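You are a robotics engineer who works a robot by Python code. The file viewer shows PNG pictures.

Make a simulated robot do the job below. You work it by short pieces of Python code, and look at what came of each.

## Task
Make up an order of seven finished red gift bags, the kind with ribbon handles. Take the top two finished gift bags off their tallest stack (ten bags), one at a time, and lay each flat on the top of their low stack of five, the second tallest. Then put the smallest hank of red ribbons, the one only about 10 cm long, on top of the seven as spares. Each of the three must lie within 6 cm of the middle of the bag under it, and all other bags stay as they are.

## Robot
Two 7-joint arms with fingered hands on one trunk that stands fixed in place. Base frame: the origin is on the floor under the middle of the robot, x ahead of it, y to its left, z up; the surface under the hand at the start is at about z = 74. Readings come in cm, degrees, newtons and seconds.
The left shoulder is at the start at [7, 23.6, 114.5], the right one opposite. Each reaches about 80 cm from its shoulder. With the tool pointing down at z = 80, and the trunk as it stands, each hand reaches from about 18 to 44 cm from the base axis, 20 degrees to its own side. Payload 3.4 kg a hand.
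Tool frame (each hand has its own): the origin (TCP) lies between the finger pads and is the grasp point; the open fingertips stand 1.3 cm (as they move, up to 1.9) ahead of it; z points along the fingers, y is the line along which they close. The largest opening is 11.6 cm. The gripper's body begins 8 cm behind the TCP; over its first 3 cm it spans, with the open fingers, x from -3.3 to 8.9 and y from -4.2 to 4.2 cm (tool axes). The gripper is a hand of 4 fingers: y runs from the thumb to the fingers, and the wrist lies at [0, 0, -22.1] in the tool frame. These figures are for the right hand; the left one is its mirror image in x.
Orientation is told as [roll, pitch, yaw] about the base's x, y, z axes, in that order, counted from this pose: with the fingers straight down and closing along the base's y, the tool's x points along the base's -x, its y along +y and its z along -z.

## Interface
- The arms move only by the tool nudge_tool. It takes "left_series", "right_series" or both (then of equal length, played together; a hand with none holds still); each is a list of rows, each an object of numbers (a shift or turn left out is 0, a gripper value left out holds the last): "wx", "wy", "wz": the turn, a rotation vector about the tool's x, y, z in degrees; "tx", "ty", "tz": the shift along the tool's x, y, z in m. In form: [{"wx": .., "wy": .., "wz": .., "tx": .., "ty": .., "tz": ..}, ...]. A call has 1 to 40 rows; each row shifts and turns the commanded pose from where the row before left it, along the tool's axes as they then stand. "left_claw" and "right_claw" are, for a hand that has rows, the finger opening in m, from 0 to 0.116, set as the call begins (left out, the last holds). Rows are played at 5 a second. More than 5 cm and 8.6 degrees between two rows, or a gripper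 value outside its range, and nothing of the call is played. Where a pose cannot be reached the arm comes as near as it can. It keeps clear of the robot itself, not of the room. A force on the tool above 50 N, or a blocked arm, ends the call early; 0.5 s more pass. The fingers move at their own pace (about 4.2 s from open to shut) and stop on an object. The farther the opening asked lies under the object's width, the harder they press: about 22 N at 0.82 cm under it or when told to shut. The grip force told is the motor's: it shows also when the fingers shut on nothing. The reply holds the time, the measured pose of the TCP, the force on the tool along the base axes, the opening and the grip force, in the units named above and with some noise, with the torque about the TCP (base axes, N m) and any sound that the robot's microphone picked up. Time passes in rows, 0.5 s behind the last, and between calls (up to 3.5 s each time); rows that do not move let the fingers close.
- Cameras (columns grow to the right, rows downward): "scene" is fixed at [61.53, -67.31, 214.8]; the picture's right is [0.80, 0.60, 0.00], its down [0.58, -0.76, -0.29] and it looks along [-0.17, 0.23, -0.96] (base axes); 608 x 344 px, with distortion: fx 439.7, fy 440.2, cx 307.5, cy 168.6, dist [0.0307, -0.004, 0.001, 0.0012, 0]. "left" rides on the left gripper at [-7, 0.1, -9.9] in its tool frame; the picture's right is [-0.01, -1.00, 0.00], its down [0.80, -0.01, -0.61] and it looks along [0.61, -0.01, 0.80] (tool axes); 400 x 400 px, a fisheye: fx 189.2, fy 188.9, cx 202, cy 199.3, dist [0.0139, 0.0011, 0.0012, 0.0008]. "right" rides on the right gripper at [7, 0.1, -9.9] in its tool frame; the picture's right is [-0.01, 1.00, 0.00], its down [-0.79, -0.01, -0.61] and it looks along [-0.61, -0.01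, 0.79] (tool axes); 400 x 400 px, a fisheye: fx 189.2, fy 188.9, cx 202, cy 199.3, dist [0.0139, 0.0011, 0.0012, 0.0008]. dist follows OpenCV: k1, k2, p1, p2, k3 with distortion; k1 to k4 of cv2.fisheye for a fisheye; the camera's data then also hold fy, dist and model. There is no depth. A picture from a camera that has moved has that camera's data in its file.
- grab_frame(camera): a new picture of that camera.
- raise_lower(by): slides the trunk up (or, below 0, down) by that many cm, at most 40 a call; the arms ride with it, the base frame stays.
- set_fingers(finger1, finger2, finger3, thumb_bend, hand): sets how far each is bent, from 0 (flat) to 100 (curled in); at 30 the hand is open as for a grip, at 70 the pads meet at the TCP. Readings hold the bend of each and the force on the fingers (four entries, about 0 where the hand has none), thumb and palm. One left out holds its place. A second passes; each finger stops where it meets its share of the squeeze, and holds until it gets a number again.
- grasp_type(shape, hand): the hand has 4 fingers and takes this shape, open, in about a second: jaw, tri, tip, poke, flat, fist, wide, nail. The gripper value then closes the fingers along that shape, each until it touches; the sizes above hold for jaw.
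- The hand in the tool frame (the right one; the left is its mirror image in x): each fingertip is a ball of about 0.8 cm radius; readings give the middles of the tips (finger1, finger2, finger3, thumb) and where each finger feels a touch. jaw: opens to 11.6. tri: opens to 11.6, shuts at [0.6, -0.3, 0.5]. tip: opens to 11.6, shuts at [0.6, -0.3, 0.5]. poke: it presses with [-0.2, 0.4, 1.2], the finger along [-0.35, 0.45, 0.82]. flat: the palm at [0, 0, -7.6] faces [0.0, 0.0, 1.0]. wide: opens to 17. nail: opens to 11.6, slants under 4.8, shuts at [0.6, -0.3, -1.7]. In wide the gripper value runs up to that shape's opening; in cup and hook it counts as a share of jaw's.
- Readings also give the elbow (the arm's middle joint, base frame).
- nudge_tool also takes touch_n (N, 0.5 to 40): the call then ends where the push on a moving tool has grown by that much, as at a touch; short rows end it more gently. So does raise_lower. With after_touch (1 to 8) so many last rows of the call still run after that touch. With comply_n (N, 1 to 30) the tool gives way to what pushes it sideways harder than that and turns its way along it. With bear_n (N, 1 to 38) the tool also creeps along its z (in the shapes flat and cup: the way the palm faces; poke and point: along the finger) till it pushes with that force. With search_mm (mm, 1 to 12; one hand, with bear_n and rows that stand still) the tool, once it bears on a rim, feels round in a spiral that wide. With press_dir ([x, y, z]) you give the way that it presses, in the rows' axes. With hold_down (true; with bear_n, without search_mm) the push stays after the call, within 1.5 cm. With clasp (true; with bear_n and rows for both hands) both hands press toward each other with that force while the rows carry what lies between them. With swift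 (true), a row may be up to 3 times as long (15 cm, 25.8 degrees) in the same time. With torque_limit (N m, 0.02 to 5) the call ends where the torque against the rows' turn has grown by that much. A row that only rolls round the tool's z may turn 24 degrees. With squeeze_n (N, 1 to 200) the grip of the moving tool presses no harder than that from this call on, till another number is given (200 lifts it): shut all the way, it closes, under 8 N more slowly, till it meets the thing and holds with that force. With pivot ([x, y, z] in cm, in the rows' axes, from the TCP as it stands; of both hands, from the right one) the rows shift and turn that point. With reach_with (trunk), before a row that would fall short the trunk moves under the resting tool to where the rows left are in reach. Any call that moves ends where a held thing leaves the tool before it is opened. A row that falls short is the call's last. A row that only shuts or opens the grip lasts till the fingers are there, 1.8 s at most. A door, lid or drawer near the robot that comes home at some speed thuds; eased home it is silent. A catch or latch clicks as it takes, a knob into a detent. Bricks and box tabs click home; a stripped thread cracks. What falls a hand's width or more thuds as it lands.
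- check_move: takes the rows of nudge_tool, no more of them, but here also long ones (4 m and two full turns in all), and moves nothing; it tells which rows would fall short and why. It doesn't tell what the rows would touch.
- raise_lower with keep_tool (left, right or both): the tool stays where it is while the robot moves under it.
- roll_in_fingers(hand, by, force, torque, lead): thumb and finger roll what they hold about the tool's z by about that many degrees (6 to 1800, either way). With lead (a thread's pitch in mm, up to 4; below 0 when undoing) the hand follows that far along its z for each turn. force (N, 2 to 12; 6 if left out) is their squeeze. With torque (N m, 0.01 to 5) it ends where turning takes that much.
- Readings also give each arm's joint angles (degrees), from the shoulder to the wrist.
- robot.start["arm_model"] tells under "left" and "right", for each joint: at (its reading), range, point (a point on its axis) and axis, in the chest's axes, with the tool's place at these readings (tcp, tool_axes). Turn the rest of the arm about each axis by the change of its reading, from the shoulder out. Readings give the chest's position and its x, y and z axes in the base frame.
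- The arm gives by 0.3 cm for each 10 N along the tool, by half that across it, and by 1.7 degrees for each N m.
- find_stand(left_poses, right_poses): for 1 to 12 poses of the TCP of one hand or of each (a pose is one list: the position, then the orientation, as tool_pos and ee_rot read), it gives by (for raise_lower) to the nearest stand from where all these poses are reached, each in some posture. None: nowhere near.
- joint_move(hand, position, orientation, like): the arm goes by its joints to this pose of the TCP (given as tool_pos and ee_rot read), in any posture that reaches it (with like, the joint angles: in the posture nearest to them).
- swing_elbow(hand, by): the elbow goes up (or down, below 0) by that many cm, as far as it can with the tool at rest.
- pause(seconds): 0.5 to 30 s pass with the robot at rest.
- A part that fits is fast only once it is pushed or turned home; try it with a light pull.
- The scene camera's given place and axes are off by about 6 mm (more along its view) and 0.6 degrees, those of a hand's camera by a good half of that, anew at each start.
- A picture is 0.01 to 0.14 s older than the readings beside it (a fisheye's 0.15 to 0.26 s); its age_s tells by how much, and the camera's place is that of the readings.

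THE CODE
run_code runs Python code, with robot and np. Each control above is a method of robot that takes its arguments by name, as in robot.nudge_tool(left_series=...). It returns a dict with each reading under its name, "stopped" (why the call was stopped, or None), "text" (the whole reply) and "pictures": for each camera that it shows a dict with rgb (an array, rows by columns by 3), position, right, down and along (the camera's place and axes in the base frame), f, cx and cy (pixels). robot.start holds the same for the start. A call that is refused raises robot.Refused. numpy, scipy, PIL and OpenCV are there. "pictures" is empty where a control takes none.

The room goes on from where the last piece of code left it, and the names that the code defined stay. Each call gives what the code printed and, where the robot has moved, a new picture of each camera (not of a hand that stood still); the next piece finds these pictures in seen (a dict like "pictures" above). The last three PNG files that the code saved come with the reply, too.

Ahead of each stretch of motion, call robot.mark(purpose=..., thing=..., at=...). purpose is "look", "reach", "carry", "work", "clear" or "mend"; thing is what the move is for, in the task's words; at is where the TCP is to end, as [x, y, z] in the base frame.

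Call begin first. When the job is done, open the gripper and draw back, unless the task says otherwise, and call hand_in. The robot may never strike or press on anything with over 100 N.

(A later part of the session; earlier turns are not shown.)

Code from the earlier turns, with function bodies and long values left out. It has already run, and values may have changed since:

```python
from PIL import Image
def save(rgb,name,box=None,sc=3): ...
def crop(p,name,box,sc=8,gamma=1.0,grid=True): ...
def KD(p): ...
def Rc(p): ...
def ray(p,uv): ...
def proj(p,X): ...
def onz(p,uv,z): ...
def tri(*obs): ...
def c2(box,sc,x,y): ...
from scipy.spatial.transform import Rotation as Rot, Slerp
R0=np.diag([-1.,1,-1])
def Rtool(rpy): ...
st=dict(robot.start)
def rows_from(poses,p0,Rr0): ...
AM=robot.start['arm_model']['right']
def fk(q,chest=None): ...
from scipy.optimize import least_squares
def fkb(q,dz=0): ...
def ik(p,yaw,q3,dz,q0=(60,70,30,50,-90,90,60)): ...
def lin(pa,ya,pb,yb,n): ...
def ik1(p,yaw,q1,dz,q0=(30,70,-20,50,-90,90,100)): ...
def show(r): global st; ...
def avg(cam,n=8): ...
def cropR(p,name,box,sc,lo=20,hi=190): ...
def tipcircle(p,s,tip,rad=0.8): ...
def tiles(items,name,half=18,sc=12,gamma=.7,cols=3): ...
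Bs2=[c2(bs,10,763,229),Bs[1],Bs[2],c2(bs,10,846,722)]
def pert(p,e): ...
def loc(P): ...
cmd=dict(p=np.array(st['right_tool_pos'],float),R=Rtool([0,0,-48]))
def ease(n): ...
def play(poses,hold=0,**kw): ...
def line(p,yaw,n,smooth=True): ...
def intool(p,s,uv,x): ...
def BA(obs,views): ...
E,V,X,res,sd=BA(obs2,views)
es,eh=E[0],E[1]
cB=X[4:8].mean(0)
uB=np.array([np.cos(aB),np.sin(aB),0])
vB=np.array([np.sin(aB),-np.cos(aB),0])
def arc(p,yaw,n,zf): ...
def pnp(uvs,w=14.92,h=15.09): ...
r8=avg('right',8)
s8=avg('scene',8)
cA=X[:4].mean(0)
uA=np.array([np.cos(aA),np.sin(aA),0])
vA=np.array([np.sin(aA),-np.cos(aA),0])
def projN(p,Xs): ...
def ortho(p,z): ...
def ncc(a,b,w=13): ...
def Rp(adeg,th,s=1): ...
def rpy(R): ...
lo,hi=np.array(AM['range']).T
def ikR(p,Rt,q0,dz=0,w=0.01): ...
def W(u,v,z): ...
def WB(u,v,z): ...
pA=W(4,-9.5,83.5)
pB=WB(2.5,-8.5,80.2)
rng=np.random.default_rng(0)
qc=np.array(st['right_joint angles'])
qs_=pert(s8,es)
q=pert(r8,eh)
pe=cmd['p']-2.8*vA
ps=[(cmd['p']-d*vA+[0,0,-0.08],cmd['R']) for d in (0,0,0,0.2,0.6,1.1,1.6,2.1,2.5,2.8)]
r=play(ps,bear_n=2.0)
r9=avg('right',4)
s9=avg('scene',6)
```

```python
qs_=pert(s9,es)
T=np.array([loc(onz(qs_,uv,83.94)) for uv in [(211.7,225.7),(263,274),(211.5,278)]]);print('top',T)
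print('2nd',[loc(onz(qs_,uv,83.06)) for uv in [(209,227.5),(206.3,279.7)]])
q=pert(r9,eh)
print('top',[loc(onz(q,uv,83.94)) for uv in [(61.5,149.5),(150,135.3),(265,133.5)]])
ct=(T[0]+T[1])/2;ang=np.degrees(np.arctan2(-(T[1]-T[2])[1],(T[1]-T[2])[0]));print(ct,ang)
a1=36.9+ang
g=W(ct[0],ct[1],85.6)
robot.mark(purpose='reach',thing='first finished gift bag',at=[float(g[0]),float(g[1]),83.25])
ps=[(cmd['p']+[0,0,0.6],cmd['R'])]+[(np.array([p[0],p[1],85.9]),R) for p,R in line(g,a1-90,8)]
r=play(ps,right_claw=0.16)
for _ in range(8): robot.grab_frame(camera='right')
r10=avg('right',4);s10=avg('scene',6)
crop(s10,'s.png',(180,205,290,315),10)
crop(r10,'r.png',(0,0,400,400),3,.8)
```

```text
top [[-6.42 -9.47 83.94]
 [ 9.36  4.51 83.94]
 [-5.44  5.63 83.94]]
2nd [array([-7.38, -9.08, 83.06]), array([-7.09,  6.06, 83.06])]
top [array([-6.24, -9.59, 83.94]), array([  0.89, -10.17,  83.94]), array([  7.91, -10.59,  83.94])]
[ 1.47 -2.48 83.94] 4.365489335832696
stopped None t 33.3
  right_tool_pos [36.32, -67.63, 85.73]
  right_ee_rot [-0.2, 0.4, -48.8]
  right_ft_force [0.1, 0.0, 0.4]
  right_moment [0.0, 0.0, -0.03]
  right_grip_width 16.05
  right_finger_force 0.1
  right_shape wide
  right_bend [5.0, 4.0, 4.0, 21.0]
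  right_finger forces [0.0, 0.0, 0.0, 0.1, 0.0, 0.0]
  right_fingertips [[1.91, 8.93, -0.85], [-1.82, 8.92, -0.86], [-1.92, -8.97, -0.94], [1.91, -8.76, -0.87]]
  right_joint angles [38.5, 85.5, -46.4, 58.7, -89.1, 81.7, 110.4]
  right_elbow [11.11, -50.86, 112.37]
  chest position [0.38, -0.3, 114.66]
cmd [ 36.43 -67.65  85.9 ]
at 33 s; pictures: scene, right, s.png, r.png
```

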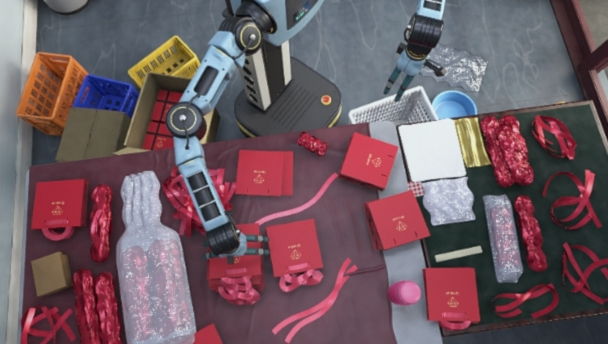

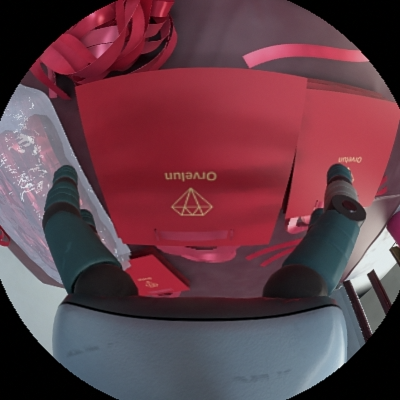

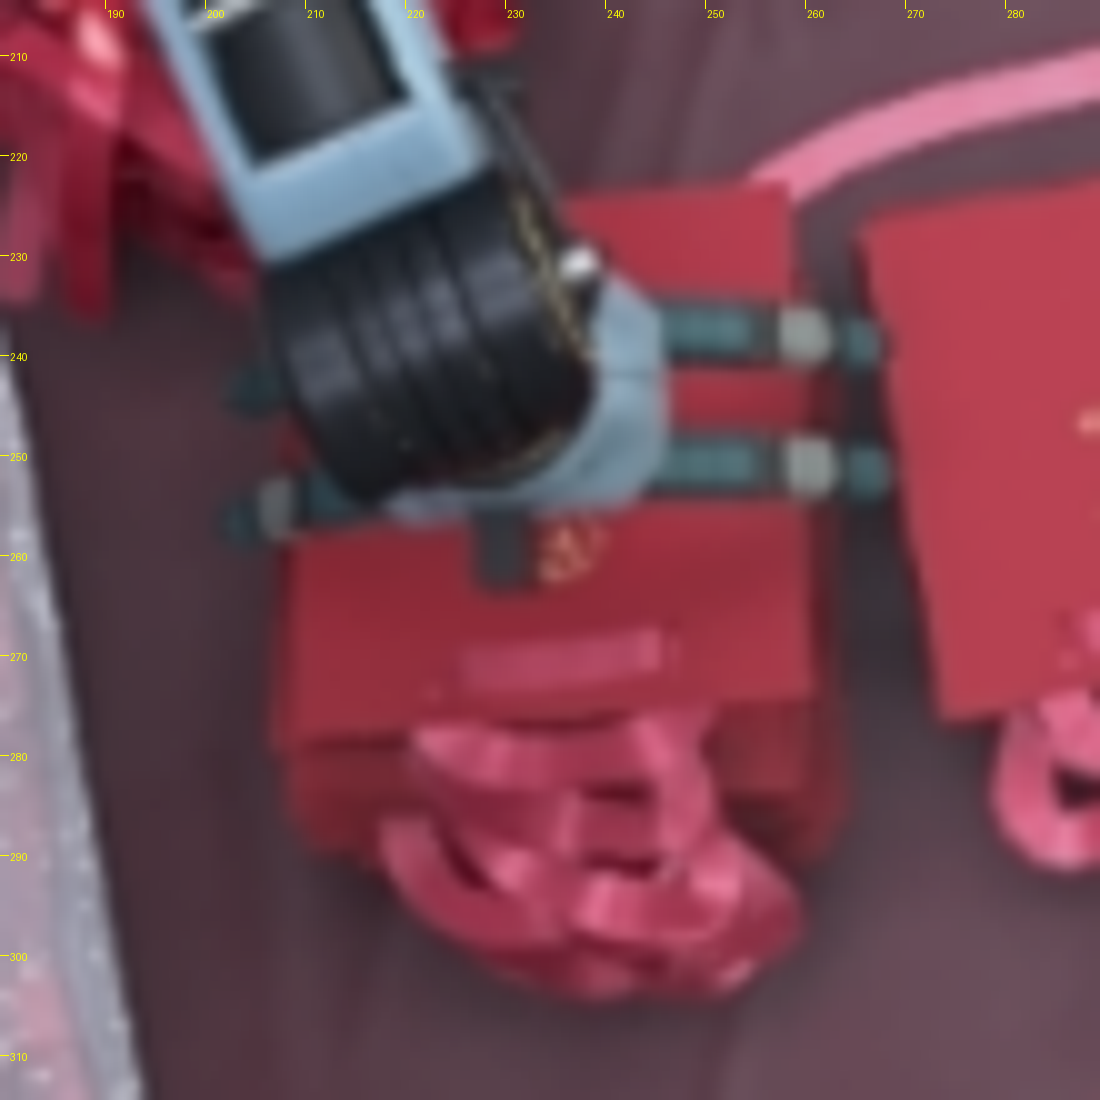

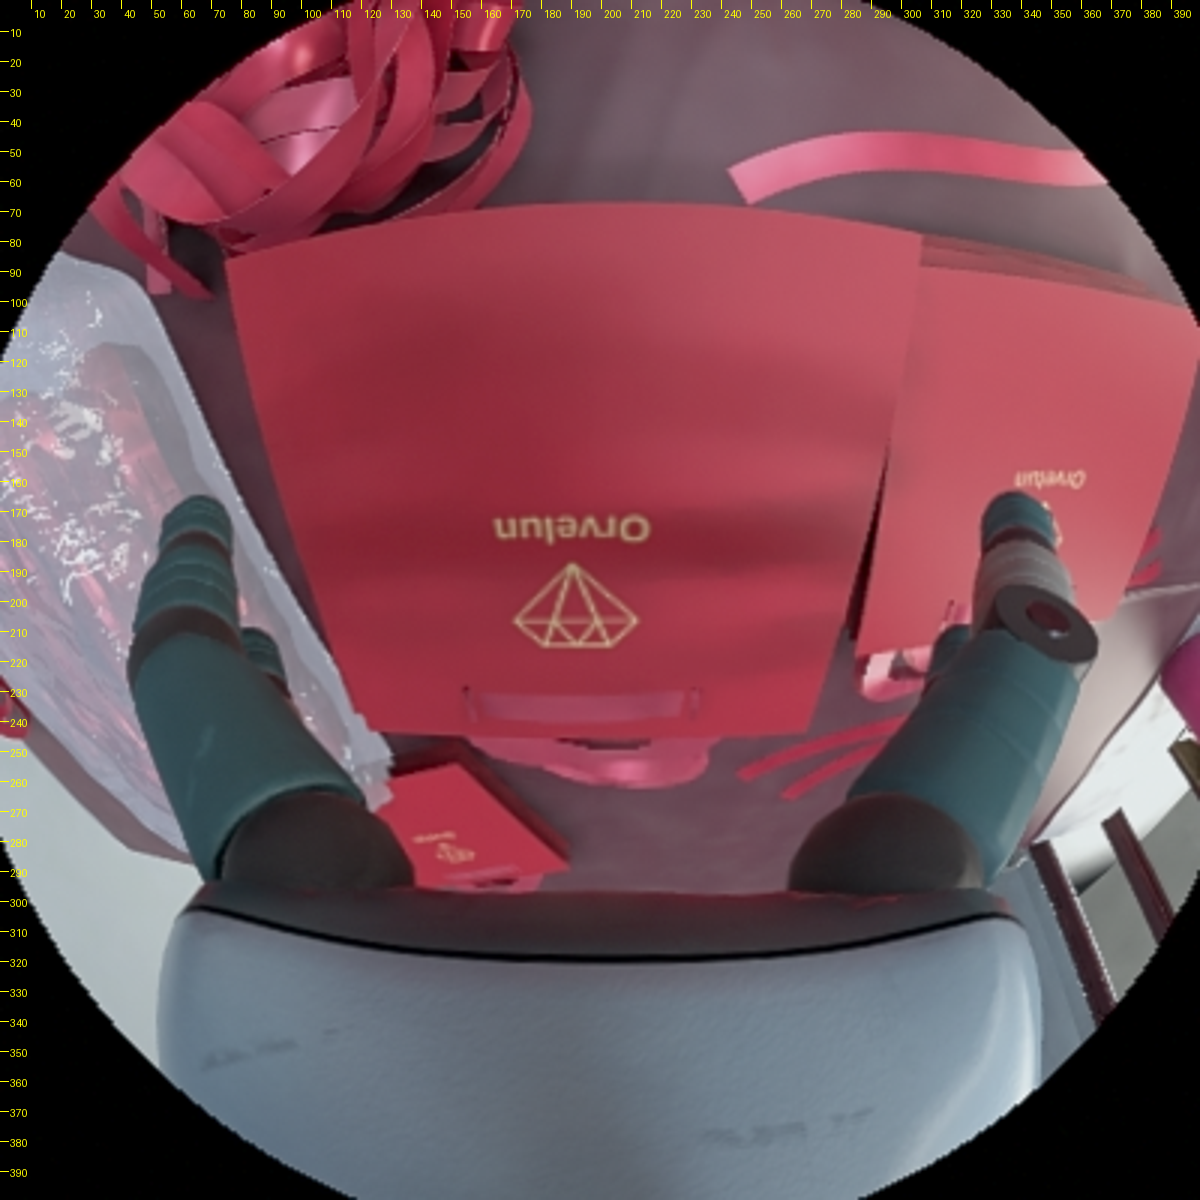

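```python
x10,f10=pnp([(74.7,85.3),(307,77.3),(268.8,243.5),(120.7,243)]);print(x10,f10)
cmd['p']=cmd['p']+[0,0,-0.17]
Rn=cmd['R'];g1=cmd['p']+Rn@np.array([0,x10[1]+0.05,0]);g1[2]=83.2;print(g1)
ps=[(np.array([g1[0],g1[1],z])+(cmd['p']-g1)*[k,k,0],Rn) for z,k in ((85.3,.5),(84.6,.1),(83.8,0),(83.35,0),(83.2,0))]
r=play(ps)
if not r['stopped'] and r['right_ft_force'][2]<2.5:
    pe=g1-2.4*vA
    robot.mark(purpose='work',thing='first finished gift bag (slide it out to an overhang)',at=[float(x) for x in pe])
    ps=[(g1-d*vA+[0,0,h],Rn) for d,h in ((0,0),(0,0.03),(0.1,0.15),(0.6,0.28),(1.4,0.35),(2.1,0.38),(2.4,0.4))]
    r=play(ps,right_claw=0.125,squeeze_n=7)
    r11=avg('right',2)
    robot.mark(purpose='clear',thing='first finished gift bag',at=[float(pe[0]),float(pe[1]),89.])
    ps=[(pe+[0,0,h],Rn) for h in (0.35,0.35,0.8,2.0,3.8,5.2,5.8)]
    r=play(ps,right_claw=0.16)
r12=avg('right',4);s12=avg('scene',6)
crop(s12,'s.png',(180,195,290,315),10)
crop(r12,'r.png',(0,0,400,400),3,.8)
```

```text
[-0.05 -0.82  1.78 -0.04] [-1.05 -0.11  0.64  0.28 -1.17 -0.55  1.51 -0.41]
[ 35.86 -68.15  83.2 ]
stopped None t 34.7
  right_tool_pos [35.81, -68.13, 83.24]
  right_ee_rot [-0.3, 0.3, -48.8]
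  right_ft_force [0.2, -0.6, 0.0]
  right_moment [0.01, 0.01, -0.01]
  right_grip_width 16.05
  right_finger_force 0.1
  right_shape wide
  right_bend [5.0, 4.0, 4.0, 21.0]
  right_finger forces [0.0, 0.0, 0.1, 0.0, 0.0, 0.1]
  right_fingertips [[1.91, 8.93, -0.85], [-1.82, 8.92, -0.86], [-1.92, -8.97, -0.94], [1.91, -8.76, -0.87]]
  right_joint angles [36.1, 84.3, -47.7, 56.4, -87.7, 78.2, 108.8]
  right_elbow [11.46, -50.56, 111.66]
  chest position [0.37, -0.3, 114.66]
cmd [ 35.86 -68.15  83.2 ]
stopped None t 37.3
  right_tool_pos [34.16, -66.19, 83.53]
  right_ee_rot [-0.3, 0.3, -48.8]
  right_ft_force [0.0, 0.2, 0.1]
  right_moment [0.01, 0.02, 0.02]
  right_grip_width 14.21
  right_finger_force 7.3
  right_shape wide
  right_bend [21.0, 21.0, 20.0, 33.0]
  right_finger forces [2.2, 1.6, 1.6, 0.0, 2.6, 0.0]
  right_fingertips [[1.88, 7.53, -0.1], [-1.93, 7.53, -0.21], [-1.93, -7.45, -0.16], [1.88, -7.53, -0.18]]
  right_touch [[1.93, 6.65, -0.63], [-1.89, 6.73, -0.62], [-1.92, -6.79, -0.37], [1.83, -6.76, -0.52]]
  right_joint angles [31.1, 92.4, -51.0, 67.8, -80.4, 72.6, 113.5]
  right_elbow [8.99, -50.86, 114.86]
  chest position [0.37, -0.3, 114.66]
cmd [ 34.41 -66.23  83.6 ]
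stopped None t 40.0
  right_tool_pos [34.37, -66.27, 89.06]
  right_ee_rot [-0.3, 0.3, -48.8]
  right_ft_force [-0.3, -0.3, 0.2]
  right_moment [0.0, -0.04, 0.02]
  right_grip_width 16.12
  right_finger_force 0.0
  right_shape wide
  right_bend [5.0, 5.0, 4.0, 14.0]
  right_finger forces [0.0, 0.1, 0.1, 0.1, 0.0, 0.1]
  right_fingertips [[1.92, 8.88, -0.95], [-1.94, 8.81, -0.88], [-1.93, -8.97, -0.91], [1.95, -8.89, -1.0]]
  right_joint angles [33.8, 96.1, -46.8, 70.3, -81.0, 79.9, 114.3]
  right_elbow [8.21, -50.97, 116.38]
  chest position [0.36, -0.29, 114.66]
cmd [ 34.41 -66.23  89.  ]
at 40 s; pictures: scene, right, s.png, r.png
```

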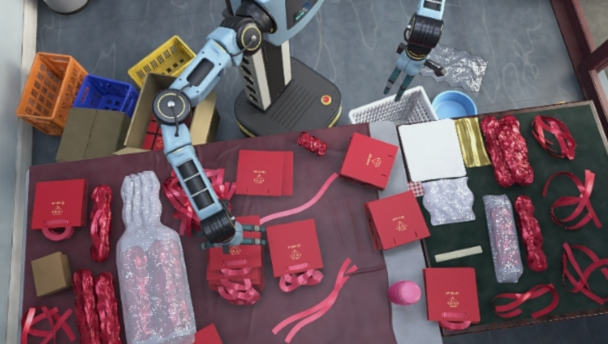

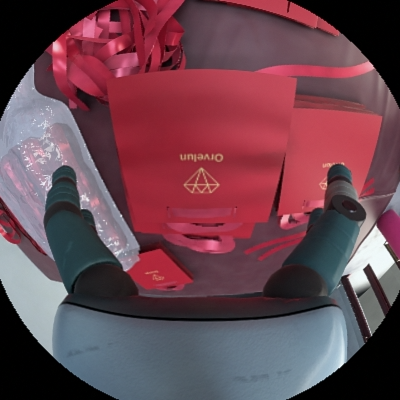

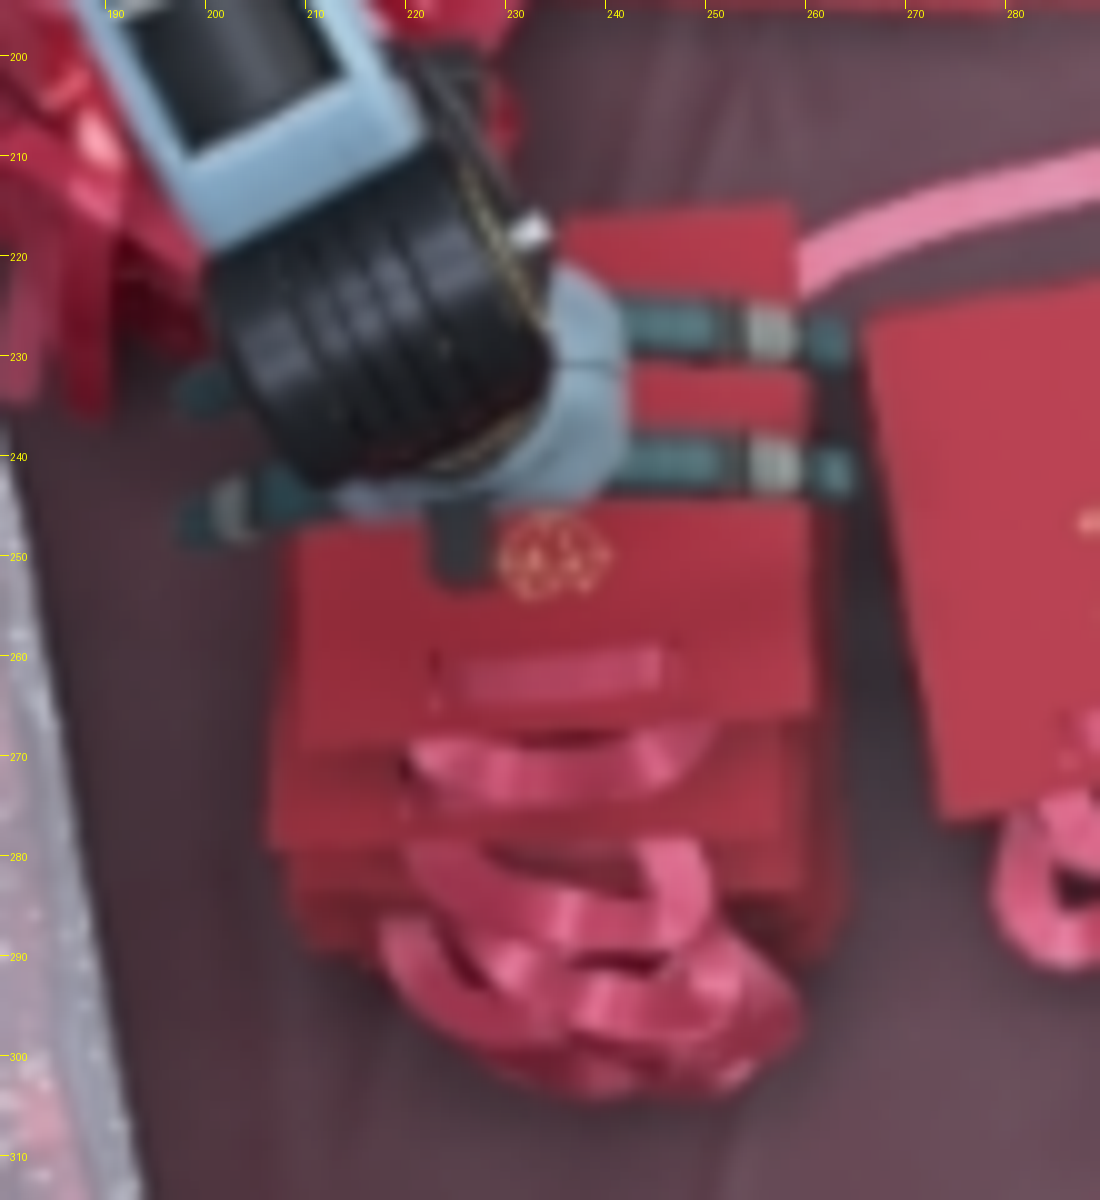

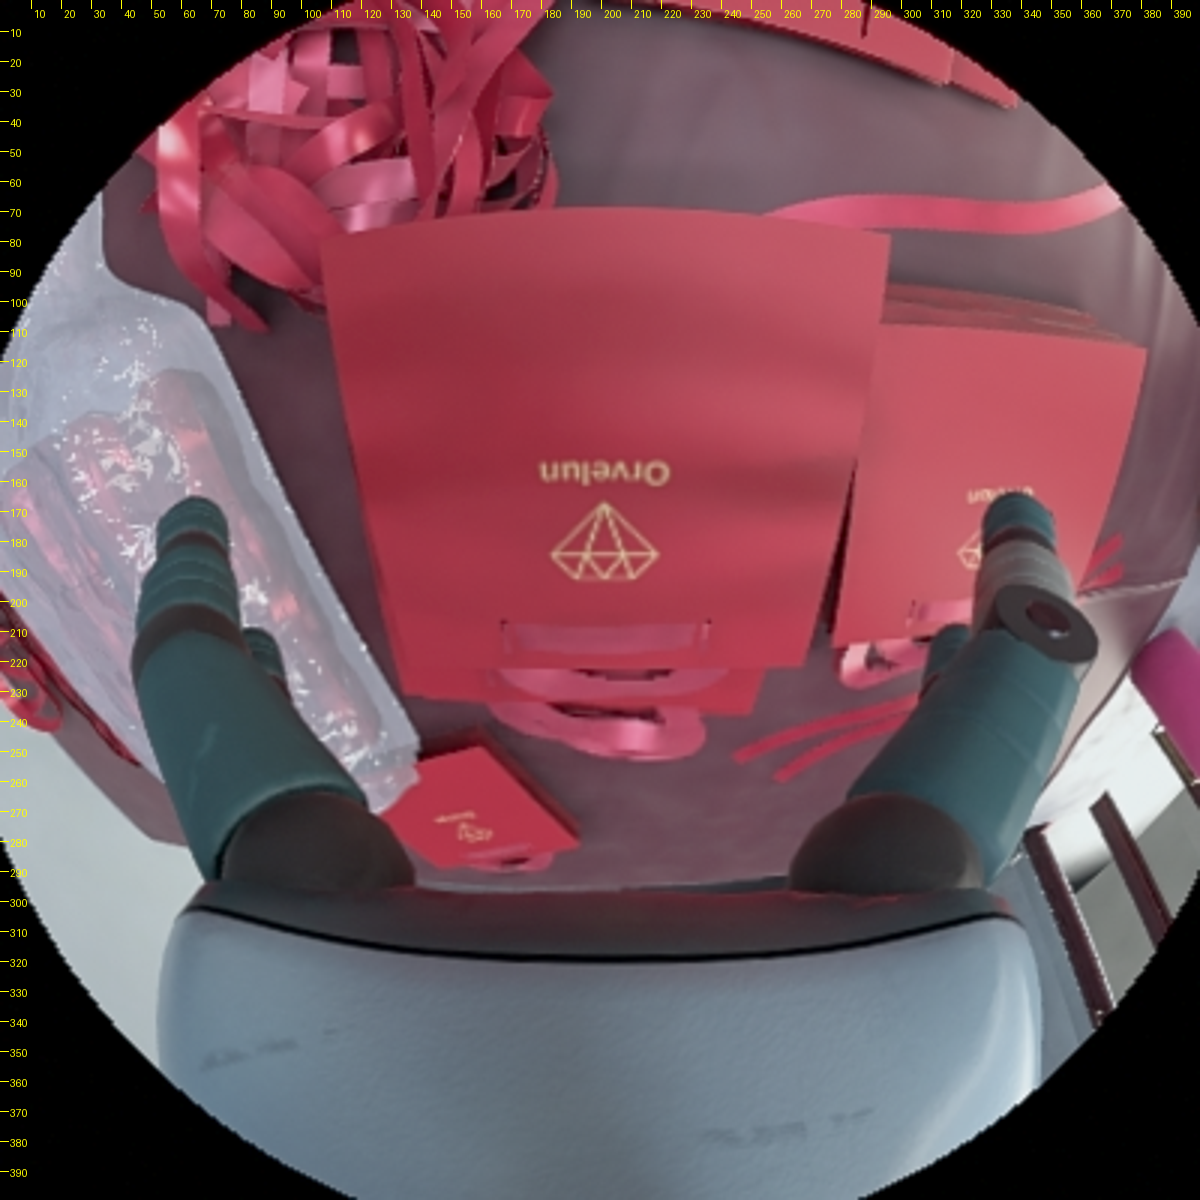

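```python
q=pert(r12,eh);qs_=pert(s12,es)
uvs=[(106.2,78.7),(296.6,78),(267.2,221.2),(135.3,221.5)]
print(pnp(uvs))
print('top',[loc(onz(q,uv,83.9)) for uv in uvs])
print('top s',[loc(onz(qs_,uv,83.9)) for uv in [(259,214.3),(260.8,265.6),(209.5,269)]])
print('2nd',[loc(onz(q,uv,83.02)) for uv in [(133.5,231),(250.3,237.3)]],[loc(onz(qs_,uv,83.02)) for uv in [(206,279.4),(258,278.2)]])
print('3rd',[loc(onz(qs_,uv,82.14)) for uv in [(207.7,283.7),(259.5,283.7)]])
qc=np.array(st['right_joint angles'])
for pt,th in ((W(3.5,-17,87),15),(W(3.5,-17,90),20)):
    qe,e,el=ikR(pt,Rp(41,th),[35,95,-85,115,-30,-75,146]);print(qe,e,el)
    for s in np.linspace(0,1,9):
        a,R,pts=fkb(qc+(qe-qc)*s);print(loc(a),'cam',loc(a+R@[8.9,0,-9.5]),'wrist',pts[5],'z',R[:,2])
```

```text
(array([-0.09, -0.03,  5.02,  0.36]), array([-0.58, -0.16,  0.23,  0.15, -0.51,  0.11,  0.91, -0.34]))
top [array([ -7.35, -11.69,  83.9 ]), array([  7.54, -12.76,  83.9 ]), array([ 8.63,  2.27, 83.9 ]), array([-6.44,  3.46, 83.9 ])]
top s [array([  7.57, -12.95,  83.9 ]), array([ 8.63,  2.13, 83.9 ]), array([-6.2 ,  3.11, 83.9 ])]
2nd [array([-7.4 ,  6.13, 83.02]), array([ 7.69,  6.06, 83.02])] [array([-7.2 ,  5.98, 83.02]), array([ 7.86,  5.63, 83.02])]
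3rd [array([-6.81,  7.14, 82.14]), array([ 8.26,  7.14, 82.14])]
[ 26.84 106.11 -95.31 134.41 -30.86 -85.54 145.41] 0.007367587821089719 [  4.63 -50.58 118.68]
[ 0.69 -5.17 89.14] cam [  0.07 -14.04  98.66] wrist [ 34.3  -65.91 111.28] z [-0. -0. -1.]
[ 6.99 -4.35 86.12] cam [  4.65 -14.49  93.95] wrist [ 34.51 -62.77 107.64] z [ 0.24 -0.   -0.97]
[12.67 -5.06 84.22] cam [  9.3  -16.02  90.37] wrist [ 33.75 -59.52 103.92] z [ 0.46  0.03 -0.89]
[16.82 -6.59 83.42] cam [ 13.38 -18.23  88.11] wrist [ 32.07 -56.17 100.39] z [ 0.64  0.05 -0.77]
[18.82 -8.27 83.44] cam [ 16.36 -20.52  87.09] wrist [ 29.57 -52.75  97.3 ] z [ 0.78  0.01 -0.63]
[18.33 -9.81 83.9 ] cam [ 17.79 -22.45  87.01] wrist [ 26.42 -49.27  94.85] z [ 0.86 -0.11 -0.49]
[ 15.31 -11.4   84.54] cam [ 17.45 -23.9   87.48] wrist [ 22.83 -45.74  93.22] z [ 0.87 -0.29 -0.39]
[ 10.11 -13.6   85.42] cam [ 15.32 -25.18  88.27] wrist [ 19.04 -42.2   92.49] z [ 0.8  -0.51 -0.32]
[  3.5  -16.99  87.  ] cam [ 11.72 -26.78  89.45] wrist [ 15.32 -38.68  92.73] z [ 0.63 -0.73 -0.26]
[ 28.88 116.42 -91.58 141.   -24.34 -76.12 142.38] 0.23797448358656736 [  2.35 -49.28 122.85]
[ 0.69 -5.17 89.14] cam [  0.07 -14.04  98.66] wrist [ 34.3  -65.91 111.28] z [-0. -0. -1.]
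[ 6.8  -4.59 87.12] cam [  4.41 -14.67  95.  ] wrist [ 34.3  -62.8  108.66] z [ 0.23  0.   -0.97]
[12.27 -5.46 86.03] cam [  8.81 -16.33  92.31] wrist [ 33.4  -59.64 105.83] z [ 0.45  0.04 -0.89]
[16.26 -7.06 85.84] cam [ 12.7  -18.58  90.74] wrist [ 31.66 -56.42 103.06] z [ 0.63  0.06 -0.78]
[18.2  -8.72 86.3 ] cam [ 15.58 -20.84  90.24] wrist [ 29.18 -53.15 100.61] z [ 0.76  0.02 -0.65]
[ 17.77 -10.14  87.04] cam [ 17.07 -22.67  90.51] wrist [ 26.13 -49.81  98.67] z [ 0.85 -0.09 -0.53]
[ 14.91 -11.55  87.78] cam [ 16.9  -23.96  91.19] wrist [ 22.71 -46.37  97.42] z [ 0.86 -0.27 -0.44]
[  9.92 -13.56  88.57] cam [ 15.04 -25.02  92.03] wrist [ 19.17 -42.85  96.97] z [ 0.78 -0.49 -0.38]
[  3.48 -16.84  89.84] cam [ 11.71 -26.4   93.07] wrist [ 15.74 -39.26  97.36] z [ 0.62 -0.71 -0.34]
at 40 s; pictures: none, as the robot has not moved
```

```python
def spheres(op):
    ty=op/2+0.8;ky=3.6+0.27*op;S=[]
    for x in (-1.9,1.9):
        for s in (-1,1):
            for k in np.linspace(0,1,5): S.append([x,s*(ty+(ky-ty)*k),0.5-4.4*k,0.82+0.3*k])
            for k in (.5,1): S.append([x,s*(ky+(3-ky)*k),-3.9-5*k,1.3])
    S+=[[0,0,-10,4.3],[0,0,-15,4.8],[0,0,-22,6.5],[7.5,0,-10,2.2],[-4.5,0,-14,1.5]]
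    return np.array(S)
def boxd(P,c,adeg,hx,hy,z0,z1):
    a=np.radians(adeg);d=P-c;l=np.c_[d@[np.cos(a),np.sin(a),0],d@[np.sin(a),-np.cos(a),0],P[:,2]-(z0+z1)/2]
    qq=np.abs(l)-[hx,hy,(z1-z0)/2];return np.linalg.norm(np.maximum(qq,0),axis=1)+np.minimum(qq.max(1),0)
OB=dict(top=(W(.6,-4.8,0),41.2,7.5,7.55,82.97,83.85),sec=(W(.2,-1.55,0),37.6,7.5,7.55,82.1,82.97),A=(W(.6,-.3,0),36.9,7.9,7.9,74,82.1),B=(cB,47.9,7.9,7.9,74,79.5),heap=(W(-10,-19,0),36.9,8,10,74,80),table=(cA,0,200,200,60,74.8),hank=(np.array([32.3,-25.7,0]),8,5.2,2.8,74,78.5))
def clear(p,R,op,skip=()):
    S=spheres(op);P=S[:,:3]@R.T+p
    return {k:round(float((boxd(P,*o)-S[:,3]).min()),1) for k,o in OB.items() if k not in skip}
p1=W(0.7,-9,92);q1,e,el=ikR(p1,cmd['R'],qc);print(q1,e)
pt=W(3.2,-17,86);qe,e,el=ikR(pt,Rp(41.2,12),[35,100,-95,125,-30,-80,146]);print(qe,e,el)
for s in np.linspace(0,1,13):
    a,R,pts=fkb(q1+(qe-q1)*s);print(loc(a),clear(a,R,3.5))
print(clear(W(3.3,-11.3,83.5),Rp(41.2,10),3.2),ikR(W(3.3,-11.3,83.5),Rp(41.2,10),qe))
for th in (8,12,16): print(th,clear(WB(3,-9.3,80.1),Rp(47.9,th),2.2),ikR(WB(3,-9.3,80.1),Rp(47.9,th),qe))
```

```text
[ 36.42 107.47 -52.87  84.57 -74.24  76.74 119.01] 0.013460559264473825
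[  30.15  102.17 -100.96  130.82  -34.58  -89.15  146.59] 0.004403263696981964 [  5.07 -50.84 116.81]
[ 0.7  -8.99 92.  ] {'top': 6.8, 'sec': 7.7, 'A': 8.6, 'B': 12.5, 'heap': 10.7, 'table': 15.9, 'hank': 32.8}
[ 4.7  -8.47 89.1 ] {'top': 3.4, 'sec': 4.4, 'A': 5.5, 'B': 8.6, 'heap': 8.3, 'table': 12.5, 'hank': 30.5}
[ 8.5  -8.45 86.83] {'top': 0.7, 'sec': 1.8, 'A': 3.0, 'B': 5.6, 'heap': 8.8, 'table': 9.8, 'hank': 27.2}
[11.85 -8.77 85.2 ] {'top': 0.1, 'sec': 1.3, 'A': 1.5, 'B': 3.0, 'heap': 9.4, 'table': 7.7, 'hank': 24.0}
[14.55 -9.27 84.15] {'top': 0.4, 'sec': 1.3, 'A': 1.7, 'B': 1.6, 'heap': 10.6, 'table': 6.3, 'hank': 21.1}
[16.42 -9.82 83.58] {'top': 1.3, 'sec': 1.7, 'A': 1.9, 'B': 0.8, 'heap': 11.5, 'table': 5.5, 'hank': 18.7}
[ 17.33 -10.35  83.36] {'top': 1.4, 'sec': 3.0, 'A': 3.0, 'B': 0.5, 'heap': 11.5, 'table': 5.1, 'hank': 16.8}
[ 17.21 -10.86  83.38] {'top': 1.5, 'sec': 3.9, 'A': 4.1, 'B': 0.7, 'heap': 9.7, 'table': 5.1, 'hank': 15.4}
[ 16.06 -11.42  83.54] {'top': 1.9, 'sec': 4.5, 'A': 4.6, 'B': 1.0, 'heap': 8.1, 'table': 5.2, 'hank': 14.5}
[ 13.92 -12.17  83.82] {'top': 2.2, 'sec': 4.0, 'A': 3.9, 'B': 1.2, 'heap': 6.7, 'table': 5.1, 'hank': 14.0}
[ 10.92 -13.26  84.25] {'top': 1.0, 'sec': 3.0, 'A': 3.8, 'B': 2.6, 'heap': 6.2, 'table': 5.2, 'hank': 13.9}
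[  7.27 -14.84  84.93] {'top': 1.1, 'sec': 4.6, 'A': 5.5, 'B': 5.2, 'heap': 5.1, 'table': 5.7, 'hank': 13.4}
[  3.2 -17.   86. ] {'top': 3.6, 'sec': 7.0, 'A': 8.0, 'B': 8.1, 'heap': 2.7, 'table': 6.4, 'hank': 13.4}
{'top': 1.1, 'sec': 1.4, 'A': 2.1, 'B': 3.4, 'heap': 1.7, 'table': 3.9, 'hank': 12.4} (array([ 32.  ,  96.27, -99.01, 116.63, -33.11, -82.42, 149.03]), np.float64(0.005307006164614043), array([  6.59, -51.  , 114.38]))
8 {'top': 8.8, 'sec': 9.7, 'A': 9.2, 'B': 0.3, 'heap': 11.9, 'table': 0.6, 'hank': -0.1} (array([ 38.15,  72.06, -95.34, 107.52, -31.39, -88.35, 134.05]), np.float64(0.014118182393306733), array([ 13.73, -48.65, 105.55]))
12 {'top': 8.8, 'sec': 9.6, 'A': 9.2, 'B': 0.5, 'heap': 12.2, 'table': 0.9, 'hank': 1.1} (array([ 39.13,  74.35, -94.55, 110.31, -27.74, -85.25, 132.26]), np.float64(0.012988338057030476), array([ 13.28, -49.07, 106.47]))
16 {'top': 8.8, 'sec': 9.6, 'A': 9.1, 'B': 0.6, 'heap': 12.6, 'table': 1.2, 'hank': 2.5} (array([ 40.17,  76.55, -93.67, 112.75, -23.75, -82.07, 130.27]), np.float64(0.012793167305012117), array([ 12.82, -49.44, 107.37]))
at 40 s; pictures: none, as the robot has not moved
```

```python
for p1 in (W(0.7,-9,95),W(0.7,-10,97)):
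  for pt in (W(3.2,-15.5,89),W(3.2,-15,91)):
    q1,e1,el=ikR(p1,cmd['R'],qc);qe,e,el=ikR(pt,Rp(41.2,12),[35,100,-95,125,-30,-80,146])
    m={}
    for s in np.linspace(0,1,25):
        a,R,pts=fkb(q1+(qe-q1)*s)
        for k,v in clear(a,R,3.5).items(): m[k]=min(m.get(k,99),v)
    print(loc(p1),loc(pt),qe.round(),round(e,2),el,m)
```

```text
[ 0.7 -9.  95. ] [  3.2 -15.5  89. ] [ 32. 109. -98. 134. -32. -84. 145.] 0.0 [  3.46 -50.31 119.49] {'top': 0.4, 'sec': 2.7, 'A': 3.6, 'B': 3.8, 'heap': 5.0, 'table': 8.5, 'hank': 15.4}
[ 0.7 -9.  95. ] [  3.2 -15.   91. ] [ 33. 113. -96. 137. -31. -81. 143.] 0.01 [  2.39 -49.77 121.16] {'top': 2.1, 'sec': 4.0, 'A': 5.0, 'B': 5.3, 'heap': 6.8, 'table': 10.0, 'hank': 16.9}
[  0.7 -10.   97. ] [  3.2 -15.5  89. ] [ 32. 109. -98. 134. -32. -84. 145.] 0.0 [  3.46 -50.31 119.49] {'top': 0.6, 'sec': 2.9, 'A': 3.9, 'B': 4.6, 'heap': 5.0, 'table': 8.8, 'hank': 15.4}
[  0.7 -10.   97. ] [  3.2 -15.   91. ] [ 33. 113. -96. 137. -31. -81. 143.] 0.01 [  2.39 -49.77 121.16] {'top': 2.4, 'sec': 4.3, 'A': 5.2, 'B': 6.1, 'heap': 6.8, 'table': 10.7, 'hank': 16.9}
at 40 s; pictures: none, as the robot has not moved
```

```python
def lineR(p,R,n,smooth=True):
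    sl=Slerp([0,1],Rot.from_matrix([cmd['R'],R]))
    return [(cmd['p']+(np.array(p)-cmd['p'])*s,sl(min(s,1)).as_matrix()) for s in (ease(n) if smooth else np.arange(1,n+1)/n)]
p1=W(0.7,-9,95);pt=W(3.2,-16,91);Rt=Rp(41.2,11)
qe,e,el=ikR(pt,Rt,[35,100,-95,125,-30,-80,146]);print(qe,e)
robot.mark(purpose='reach',thing='first finished gift bag',at=[float(x) for x in W(3.2,-11.3,83.5)])
r=play(lineR(p1,cmd['R'],7),right_claw=0.034,squeeze_n=14)
r=robot.joint_move(hand='right',position=[float(x) for x in pt],orientation=rpy(Rt),like=[float(x) for x in qe]);show(r)
cmd['p']=pt.copy();cmd['R']=Rt
r13=avg('right',6);s13=avg('scene',6);st13=dict(st)
crop(s13,'s.png',(170,115,350,315),6)
Image.fromarray(np.rot90(r13['rgb'])).resize((1200,1200),Image.BICUBIC).save('r.png')
print(loc(np.array(st['right_tool_pos'])),rpy(Rt))
```

```text
[ 32.23 112.34 -97.3  137.62 -32.64 -84.26 143.7 ] 0.005647779685705808
stopped None t 42.0
  right_tool_pos [31.76, -62.94, 95.12]
  right_ee_rot [-0.3, 0.3, -48.8]
  right_ft_force [0.3, -0.2, 0.5]
  right_moment [-0.01, -0.01, 0.0]
  right_grip_width 3.77
  right_finger_force 1.5
  right_shape wide
  right_bend [56.0, 56.0, 56.0, 57.0]
  right_finger forces [0.0, 0.1, 0.1, 0.0, 0.1, 0.0]
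  right_fingertips [[1.92, 2.75, 0.51], [-1.88, 2.94, 0.43], [-1.89, -2.76, 0.48], [1.88, -2.67, 0.51]]
  right_joint angles [36.1, 109.5, -48.7, 85.3, -73.4, 81.0, 119.4]
  right_elbow [4.17, -50.0, 121.51]
  chest position [0.35, -0.29, 114.66]
cmd [ 31.9 -62.9  95. ]
stopped None t 45.1
  right_tool_pos [29.64, -55.7, 90.88]
  right_ee_rot [78.7, 0.3, -138.6]
  right_ft_force [-1.1, -0.1, -0.5]
  right_moment [0.01, -0.01, -0.01]
  right_grip_width 3.36
  right_finger_force 0.1
  right_shape wide
  right_bend [58.0, 58.0, 58.0, 59.0]
  right_finger forces [0.1, 0.0, 0.0, 0.0, 0.0, 0.0]
  right_fingertips [[1.9, 2.48, 0.53], [-1.95, 2.49, 0.45], [-1.93, -2.48, 0.49], [1.93, -2.56, 0.5]]
  right_joint angles [33.8, 112.5, -98.9, 138.1, -33.2, -84.1, 143.4]
  right_elbow [2.26, -50.13, 120.93]
  chest position [0.2, -0.12, 114.59]
[  3.21 -16.12  90.88] [79.0, 0.0, -138.79999999999998]
at 45 s; pictures: scene, right, s.png, r.png
```

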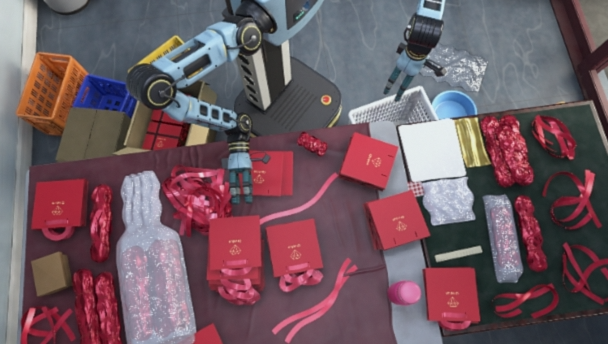

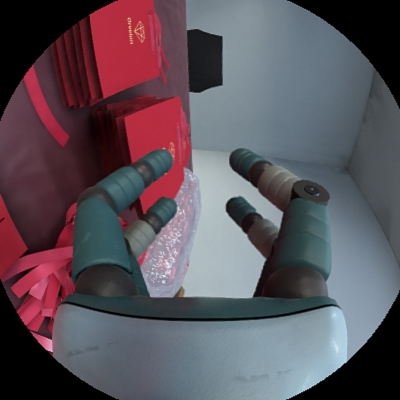

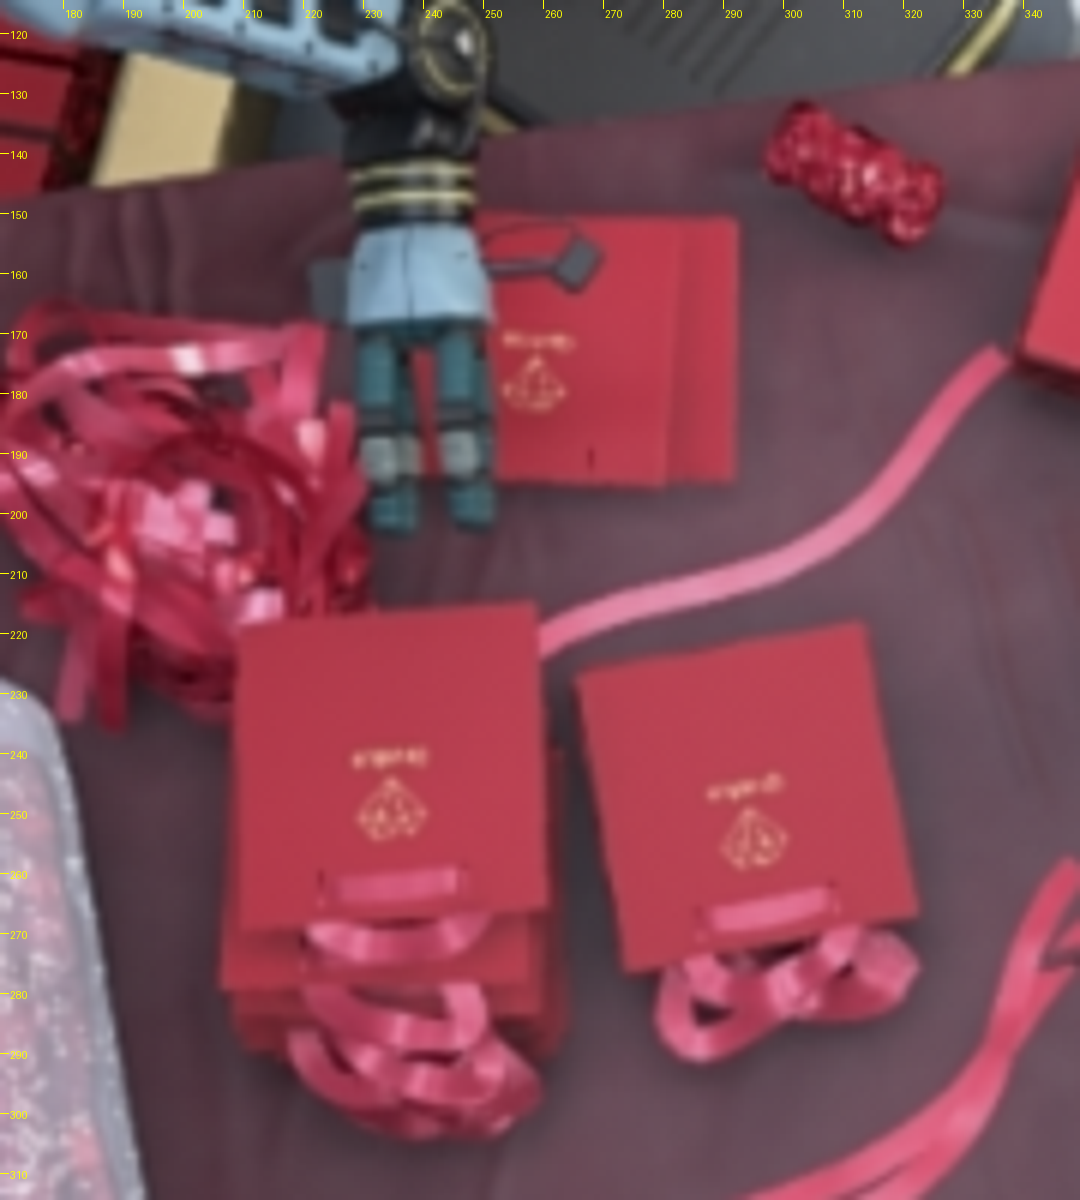

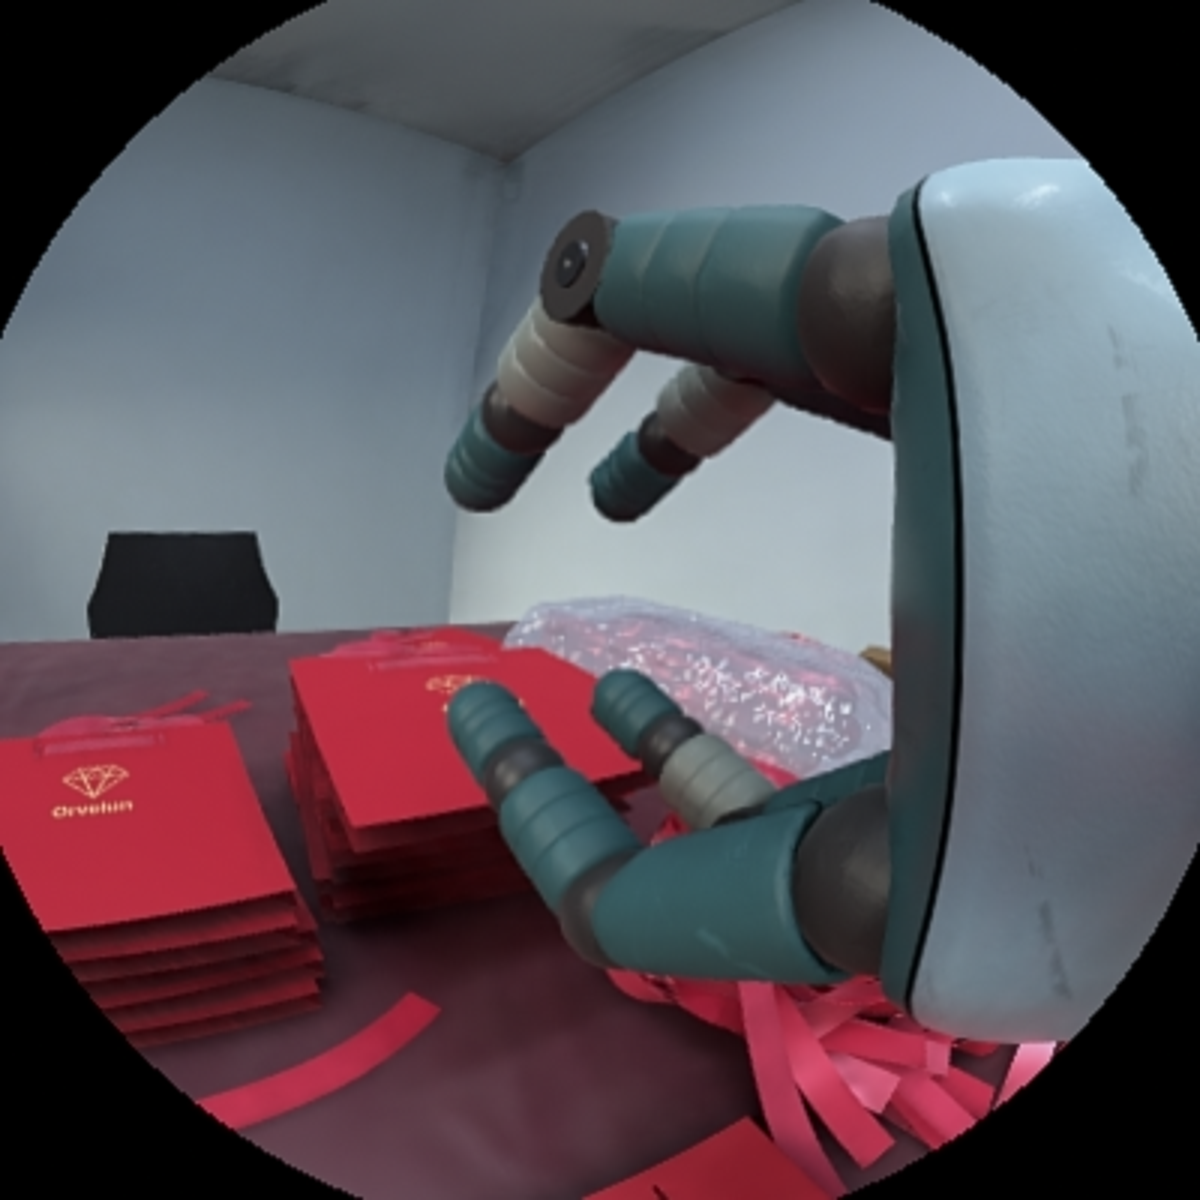

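```python
def unrot(x,y,sc=3): return (399-(y/sc-.5),x/sc-.5)
q=pert(r13,eh);qs_=pert(s13,es)
P_,e_=tri((q,unrot(356,826)),(qs_,(259,214.3)),(pert(r12,eh),(296.6,78)));print(loc(P_),e_)
P_,e_=tri((q,unrot(293,888)),(qs_,Bs2[0]),(V['r2'],(311.3,69.9)));print(P_,e_,X[4])
Rg=Rp(41.2,9)
way=[(3.2,-15.9,90.3),(3.2,-15.7,88.7),(3.2,-15.4,86.7),(3.2,-15.0,85.0),(3.2,-14.3,83.9),(3.2,-13.2,83.55),(3.2,-12.1,83.5),(3.2,-11.4,83.5),(3.2,-11.1,83.5)]
ps=[(W(*w),Rp(41.2,11-2*min(1,(i+1)/5))) for i,w in enumerate(way)]
ck=robot.check_move(right_series=rows_from(ps,cmd['p'],cmd['R']))['text'];print(ck)
def look(box=(170,135,350,315)):
    global rl,sl_
    rl=avg('right',5);sl_=avg('scene',5)
    crop(sl_,'s.png',box,6)
    g=(255*(np.rot90(rl['rgb'])/255.)**.75).astype(np.uint8)
    Image.fromarray(g).resize((1200,1200),Image.BICUBIC).save('r.png')
if ck.startswith('every'):
    r=play(ps);print(loc(np.array(st['right_tool_pos'])));look()
```

```text
[  7.61 -12.84  83.91] [np.float64(0.09615121911242228), np.float64(0.11045253803553265), np.float64(0.10684654577804996)]
[ 38.49 -57.03  79.46] [np.float64(0.21747692023220133), np.float64(0.14891807736062265), np.float64(0.08391388239460768)] [ 38.34 -57.08  79.52]
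every row is in reach
right fingertips at the last pose, as now bent (base frame): [[34.7, -59.1, 85.9], [31.8, -61.6, 85.9], [31.3, -61.0, 80.9], [34.2, -58.5, 80.9]]
stopped None t 47.5
  right_tool_pos [32.6, -59.63, 83.62]
  right_ee_rot [80.6, 0.0, -138.6]
  right_ft_force [-1.4, 0.1, 0.4]
  right_moment [0.02, -0.03, 0.0]
  right_grip_width 3.36
  right_finger_force 0.0
  right_shape wide
  right_bend [58.0, 58.0, 58.0, 59.0]
  right_finger forces [0.0, 0.1, 0.1, 0.0, 0.1, 0.1]
  right_fingertips [[1.9, 2.48, 0.53], [-1.95, 2.49, 0.45], [-1.93, -2.48, 0.49], [1.93, -2.56, 0.5]]
  right_joint angles [33.1, 95.8, -100.6, 116.2, -34.0, -83.4, 149.5]
  right_elbow [6.57, -51.03, 114.43]
  chest position [0.22, -0.13, 114.59]
cmd [ 32.64 -59.72  83.5 ]
[  3.22 -11.2   83.62]
at 47 s; pictures: scene, right, s.png, r.png
```

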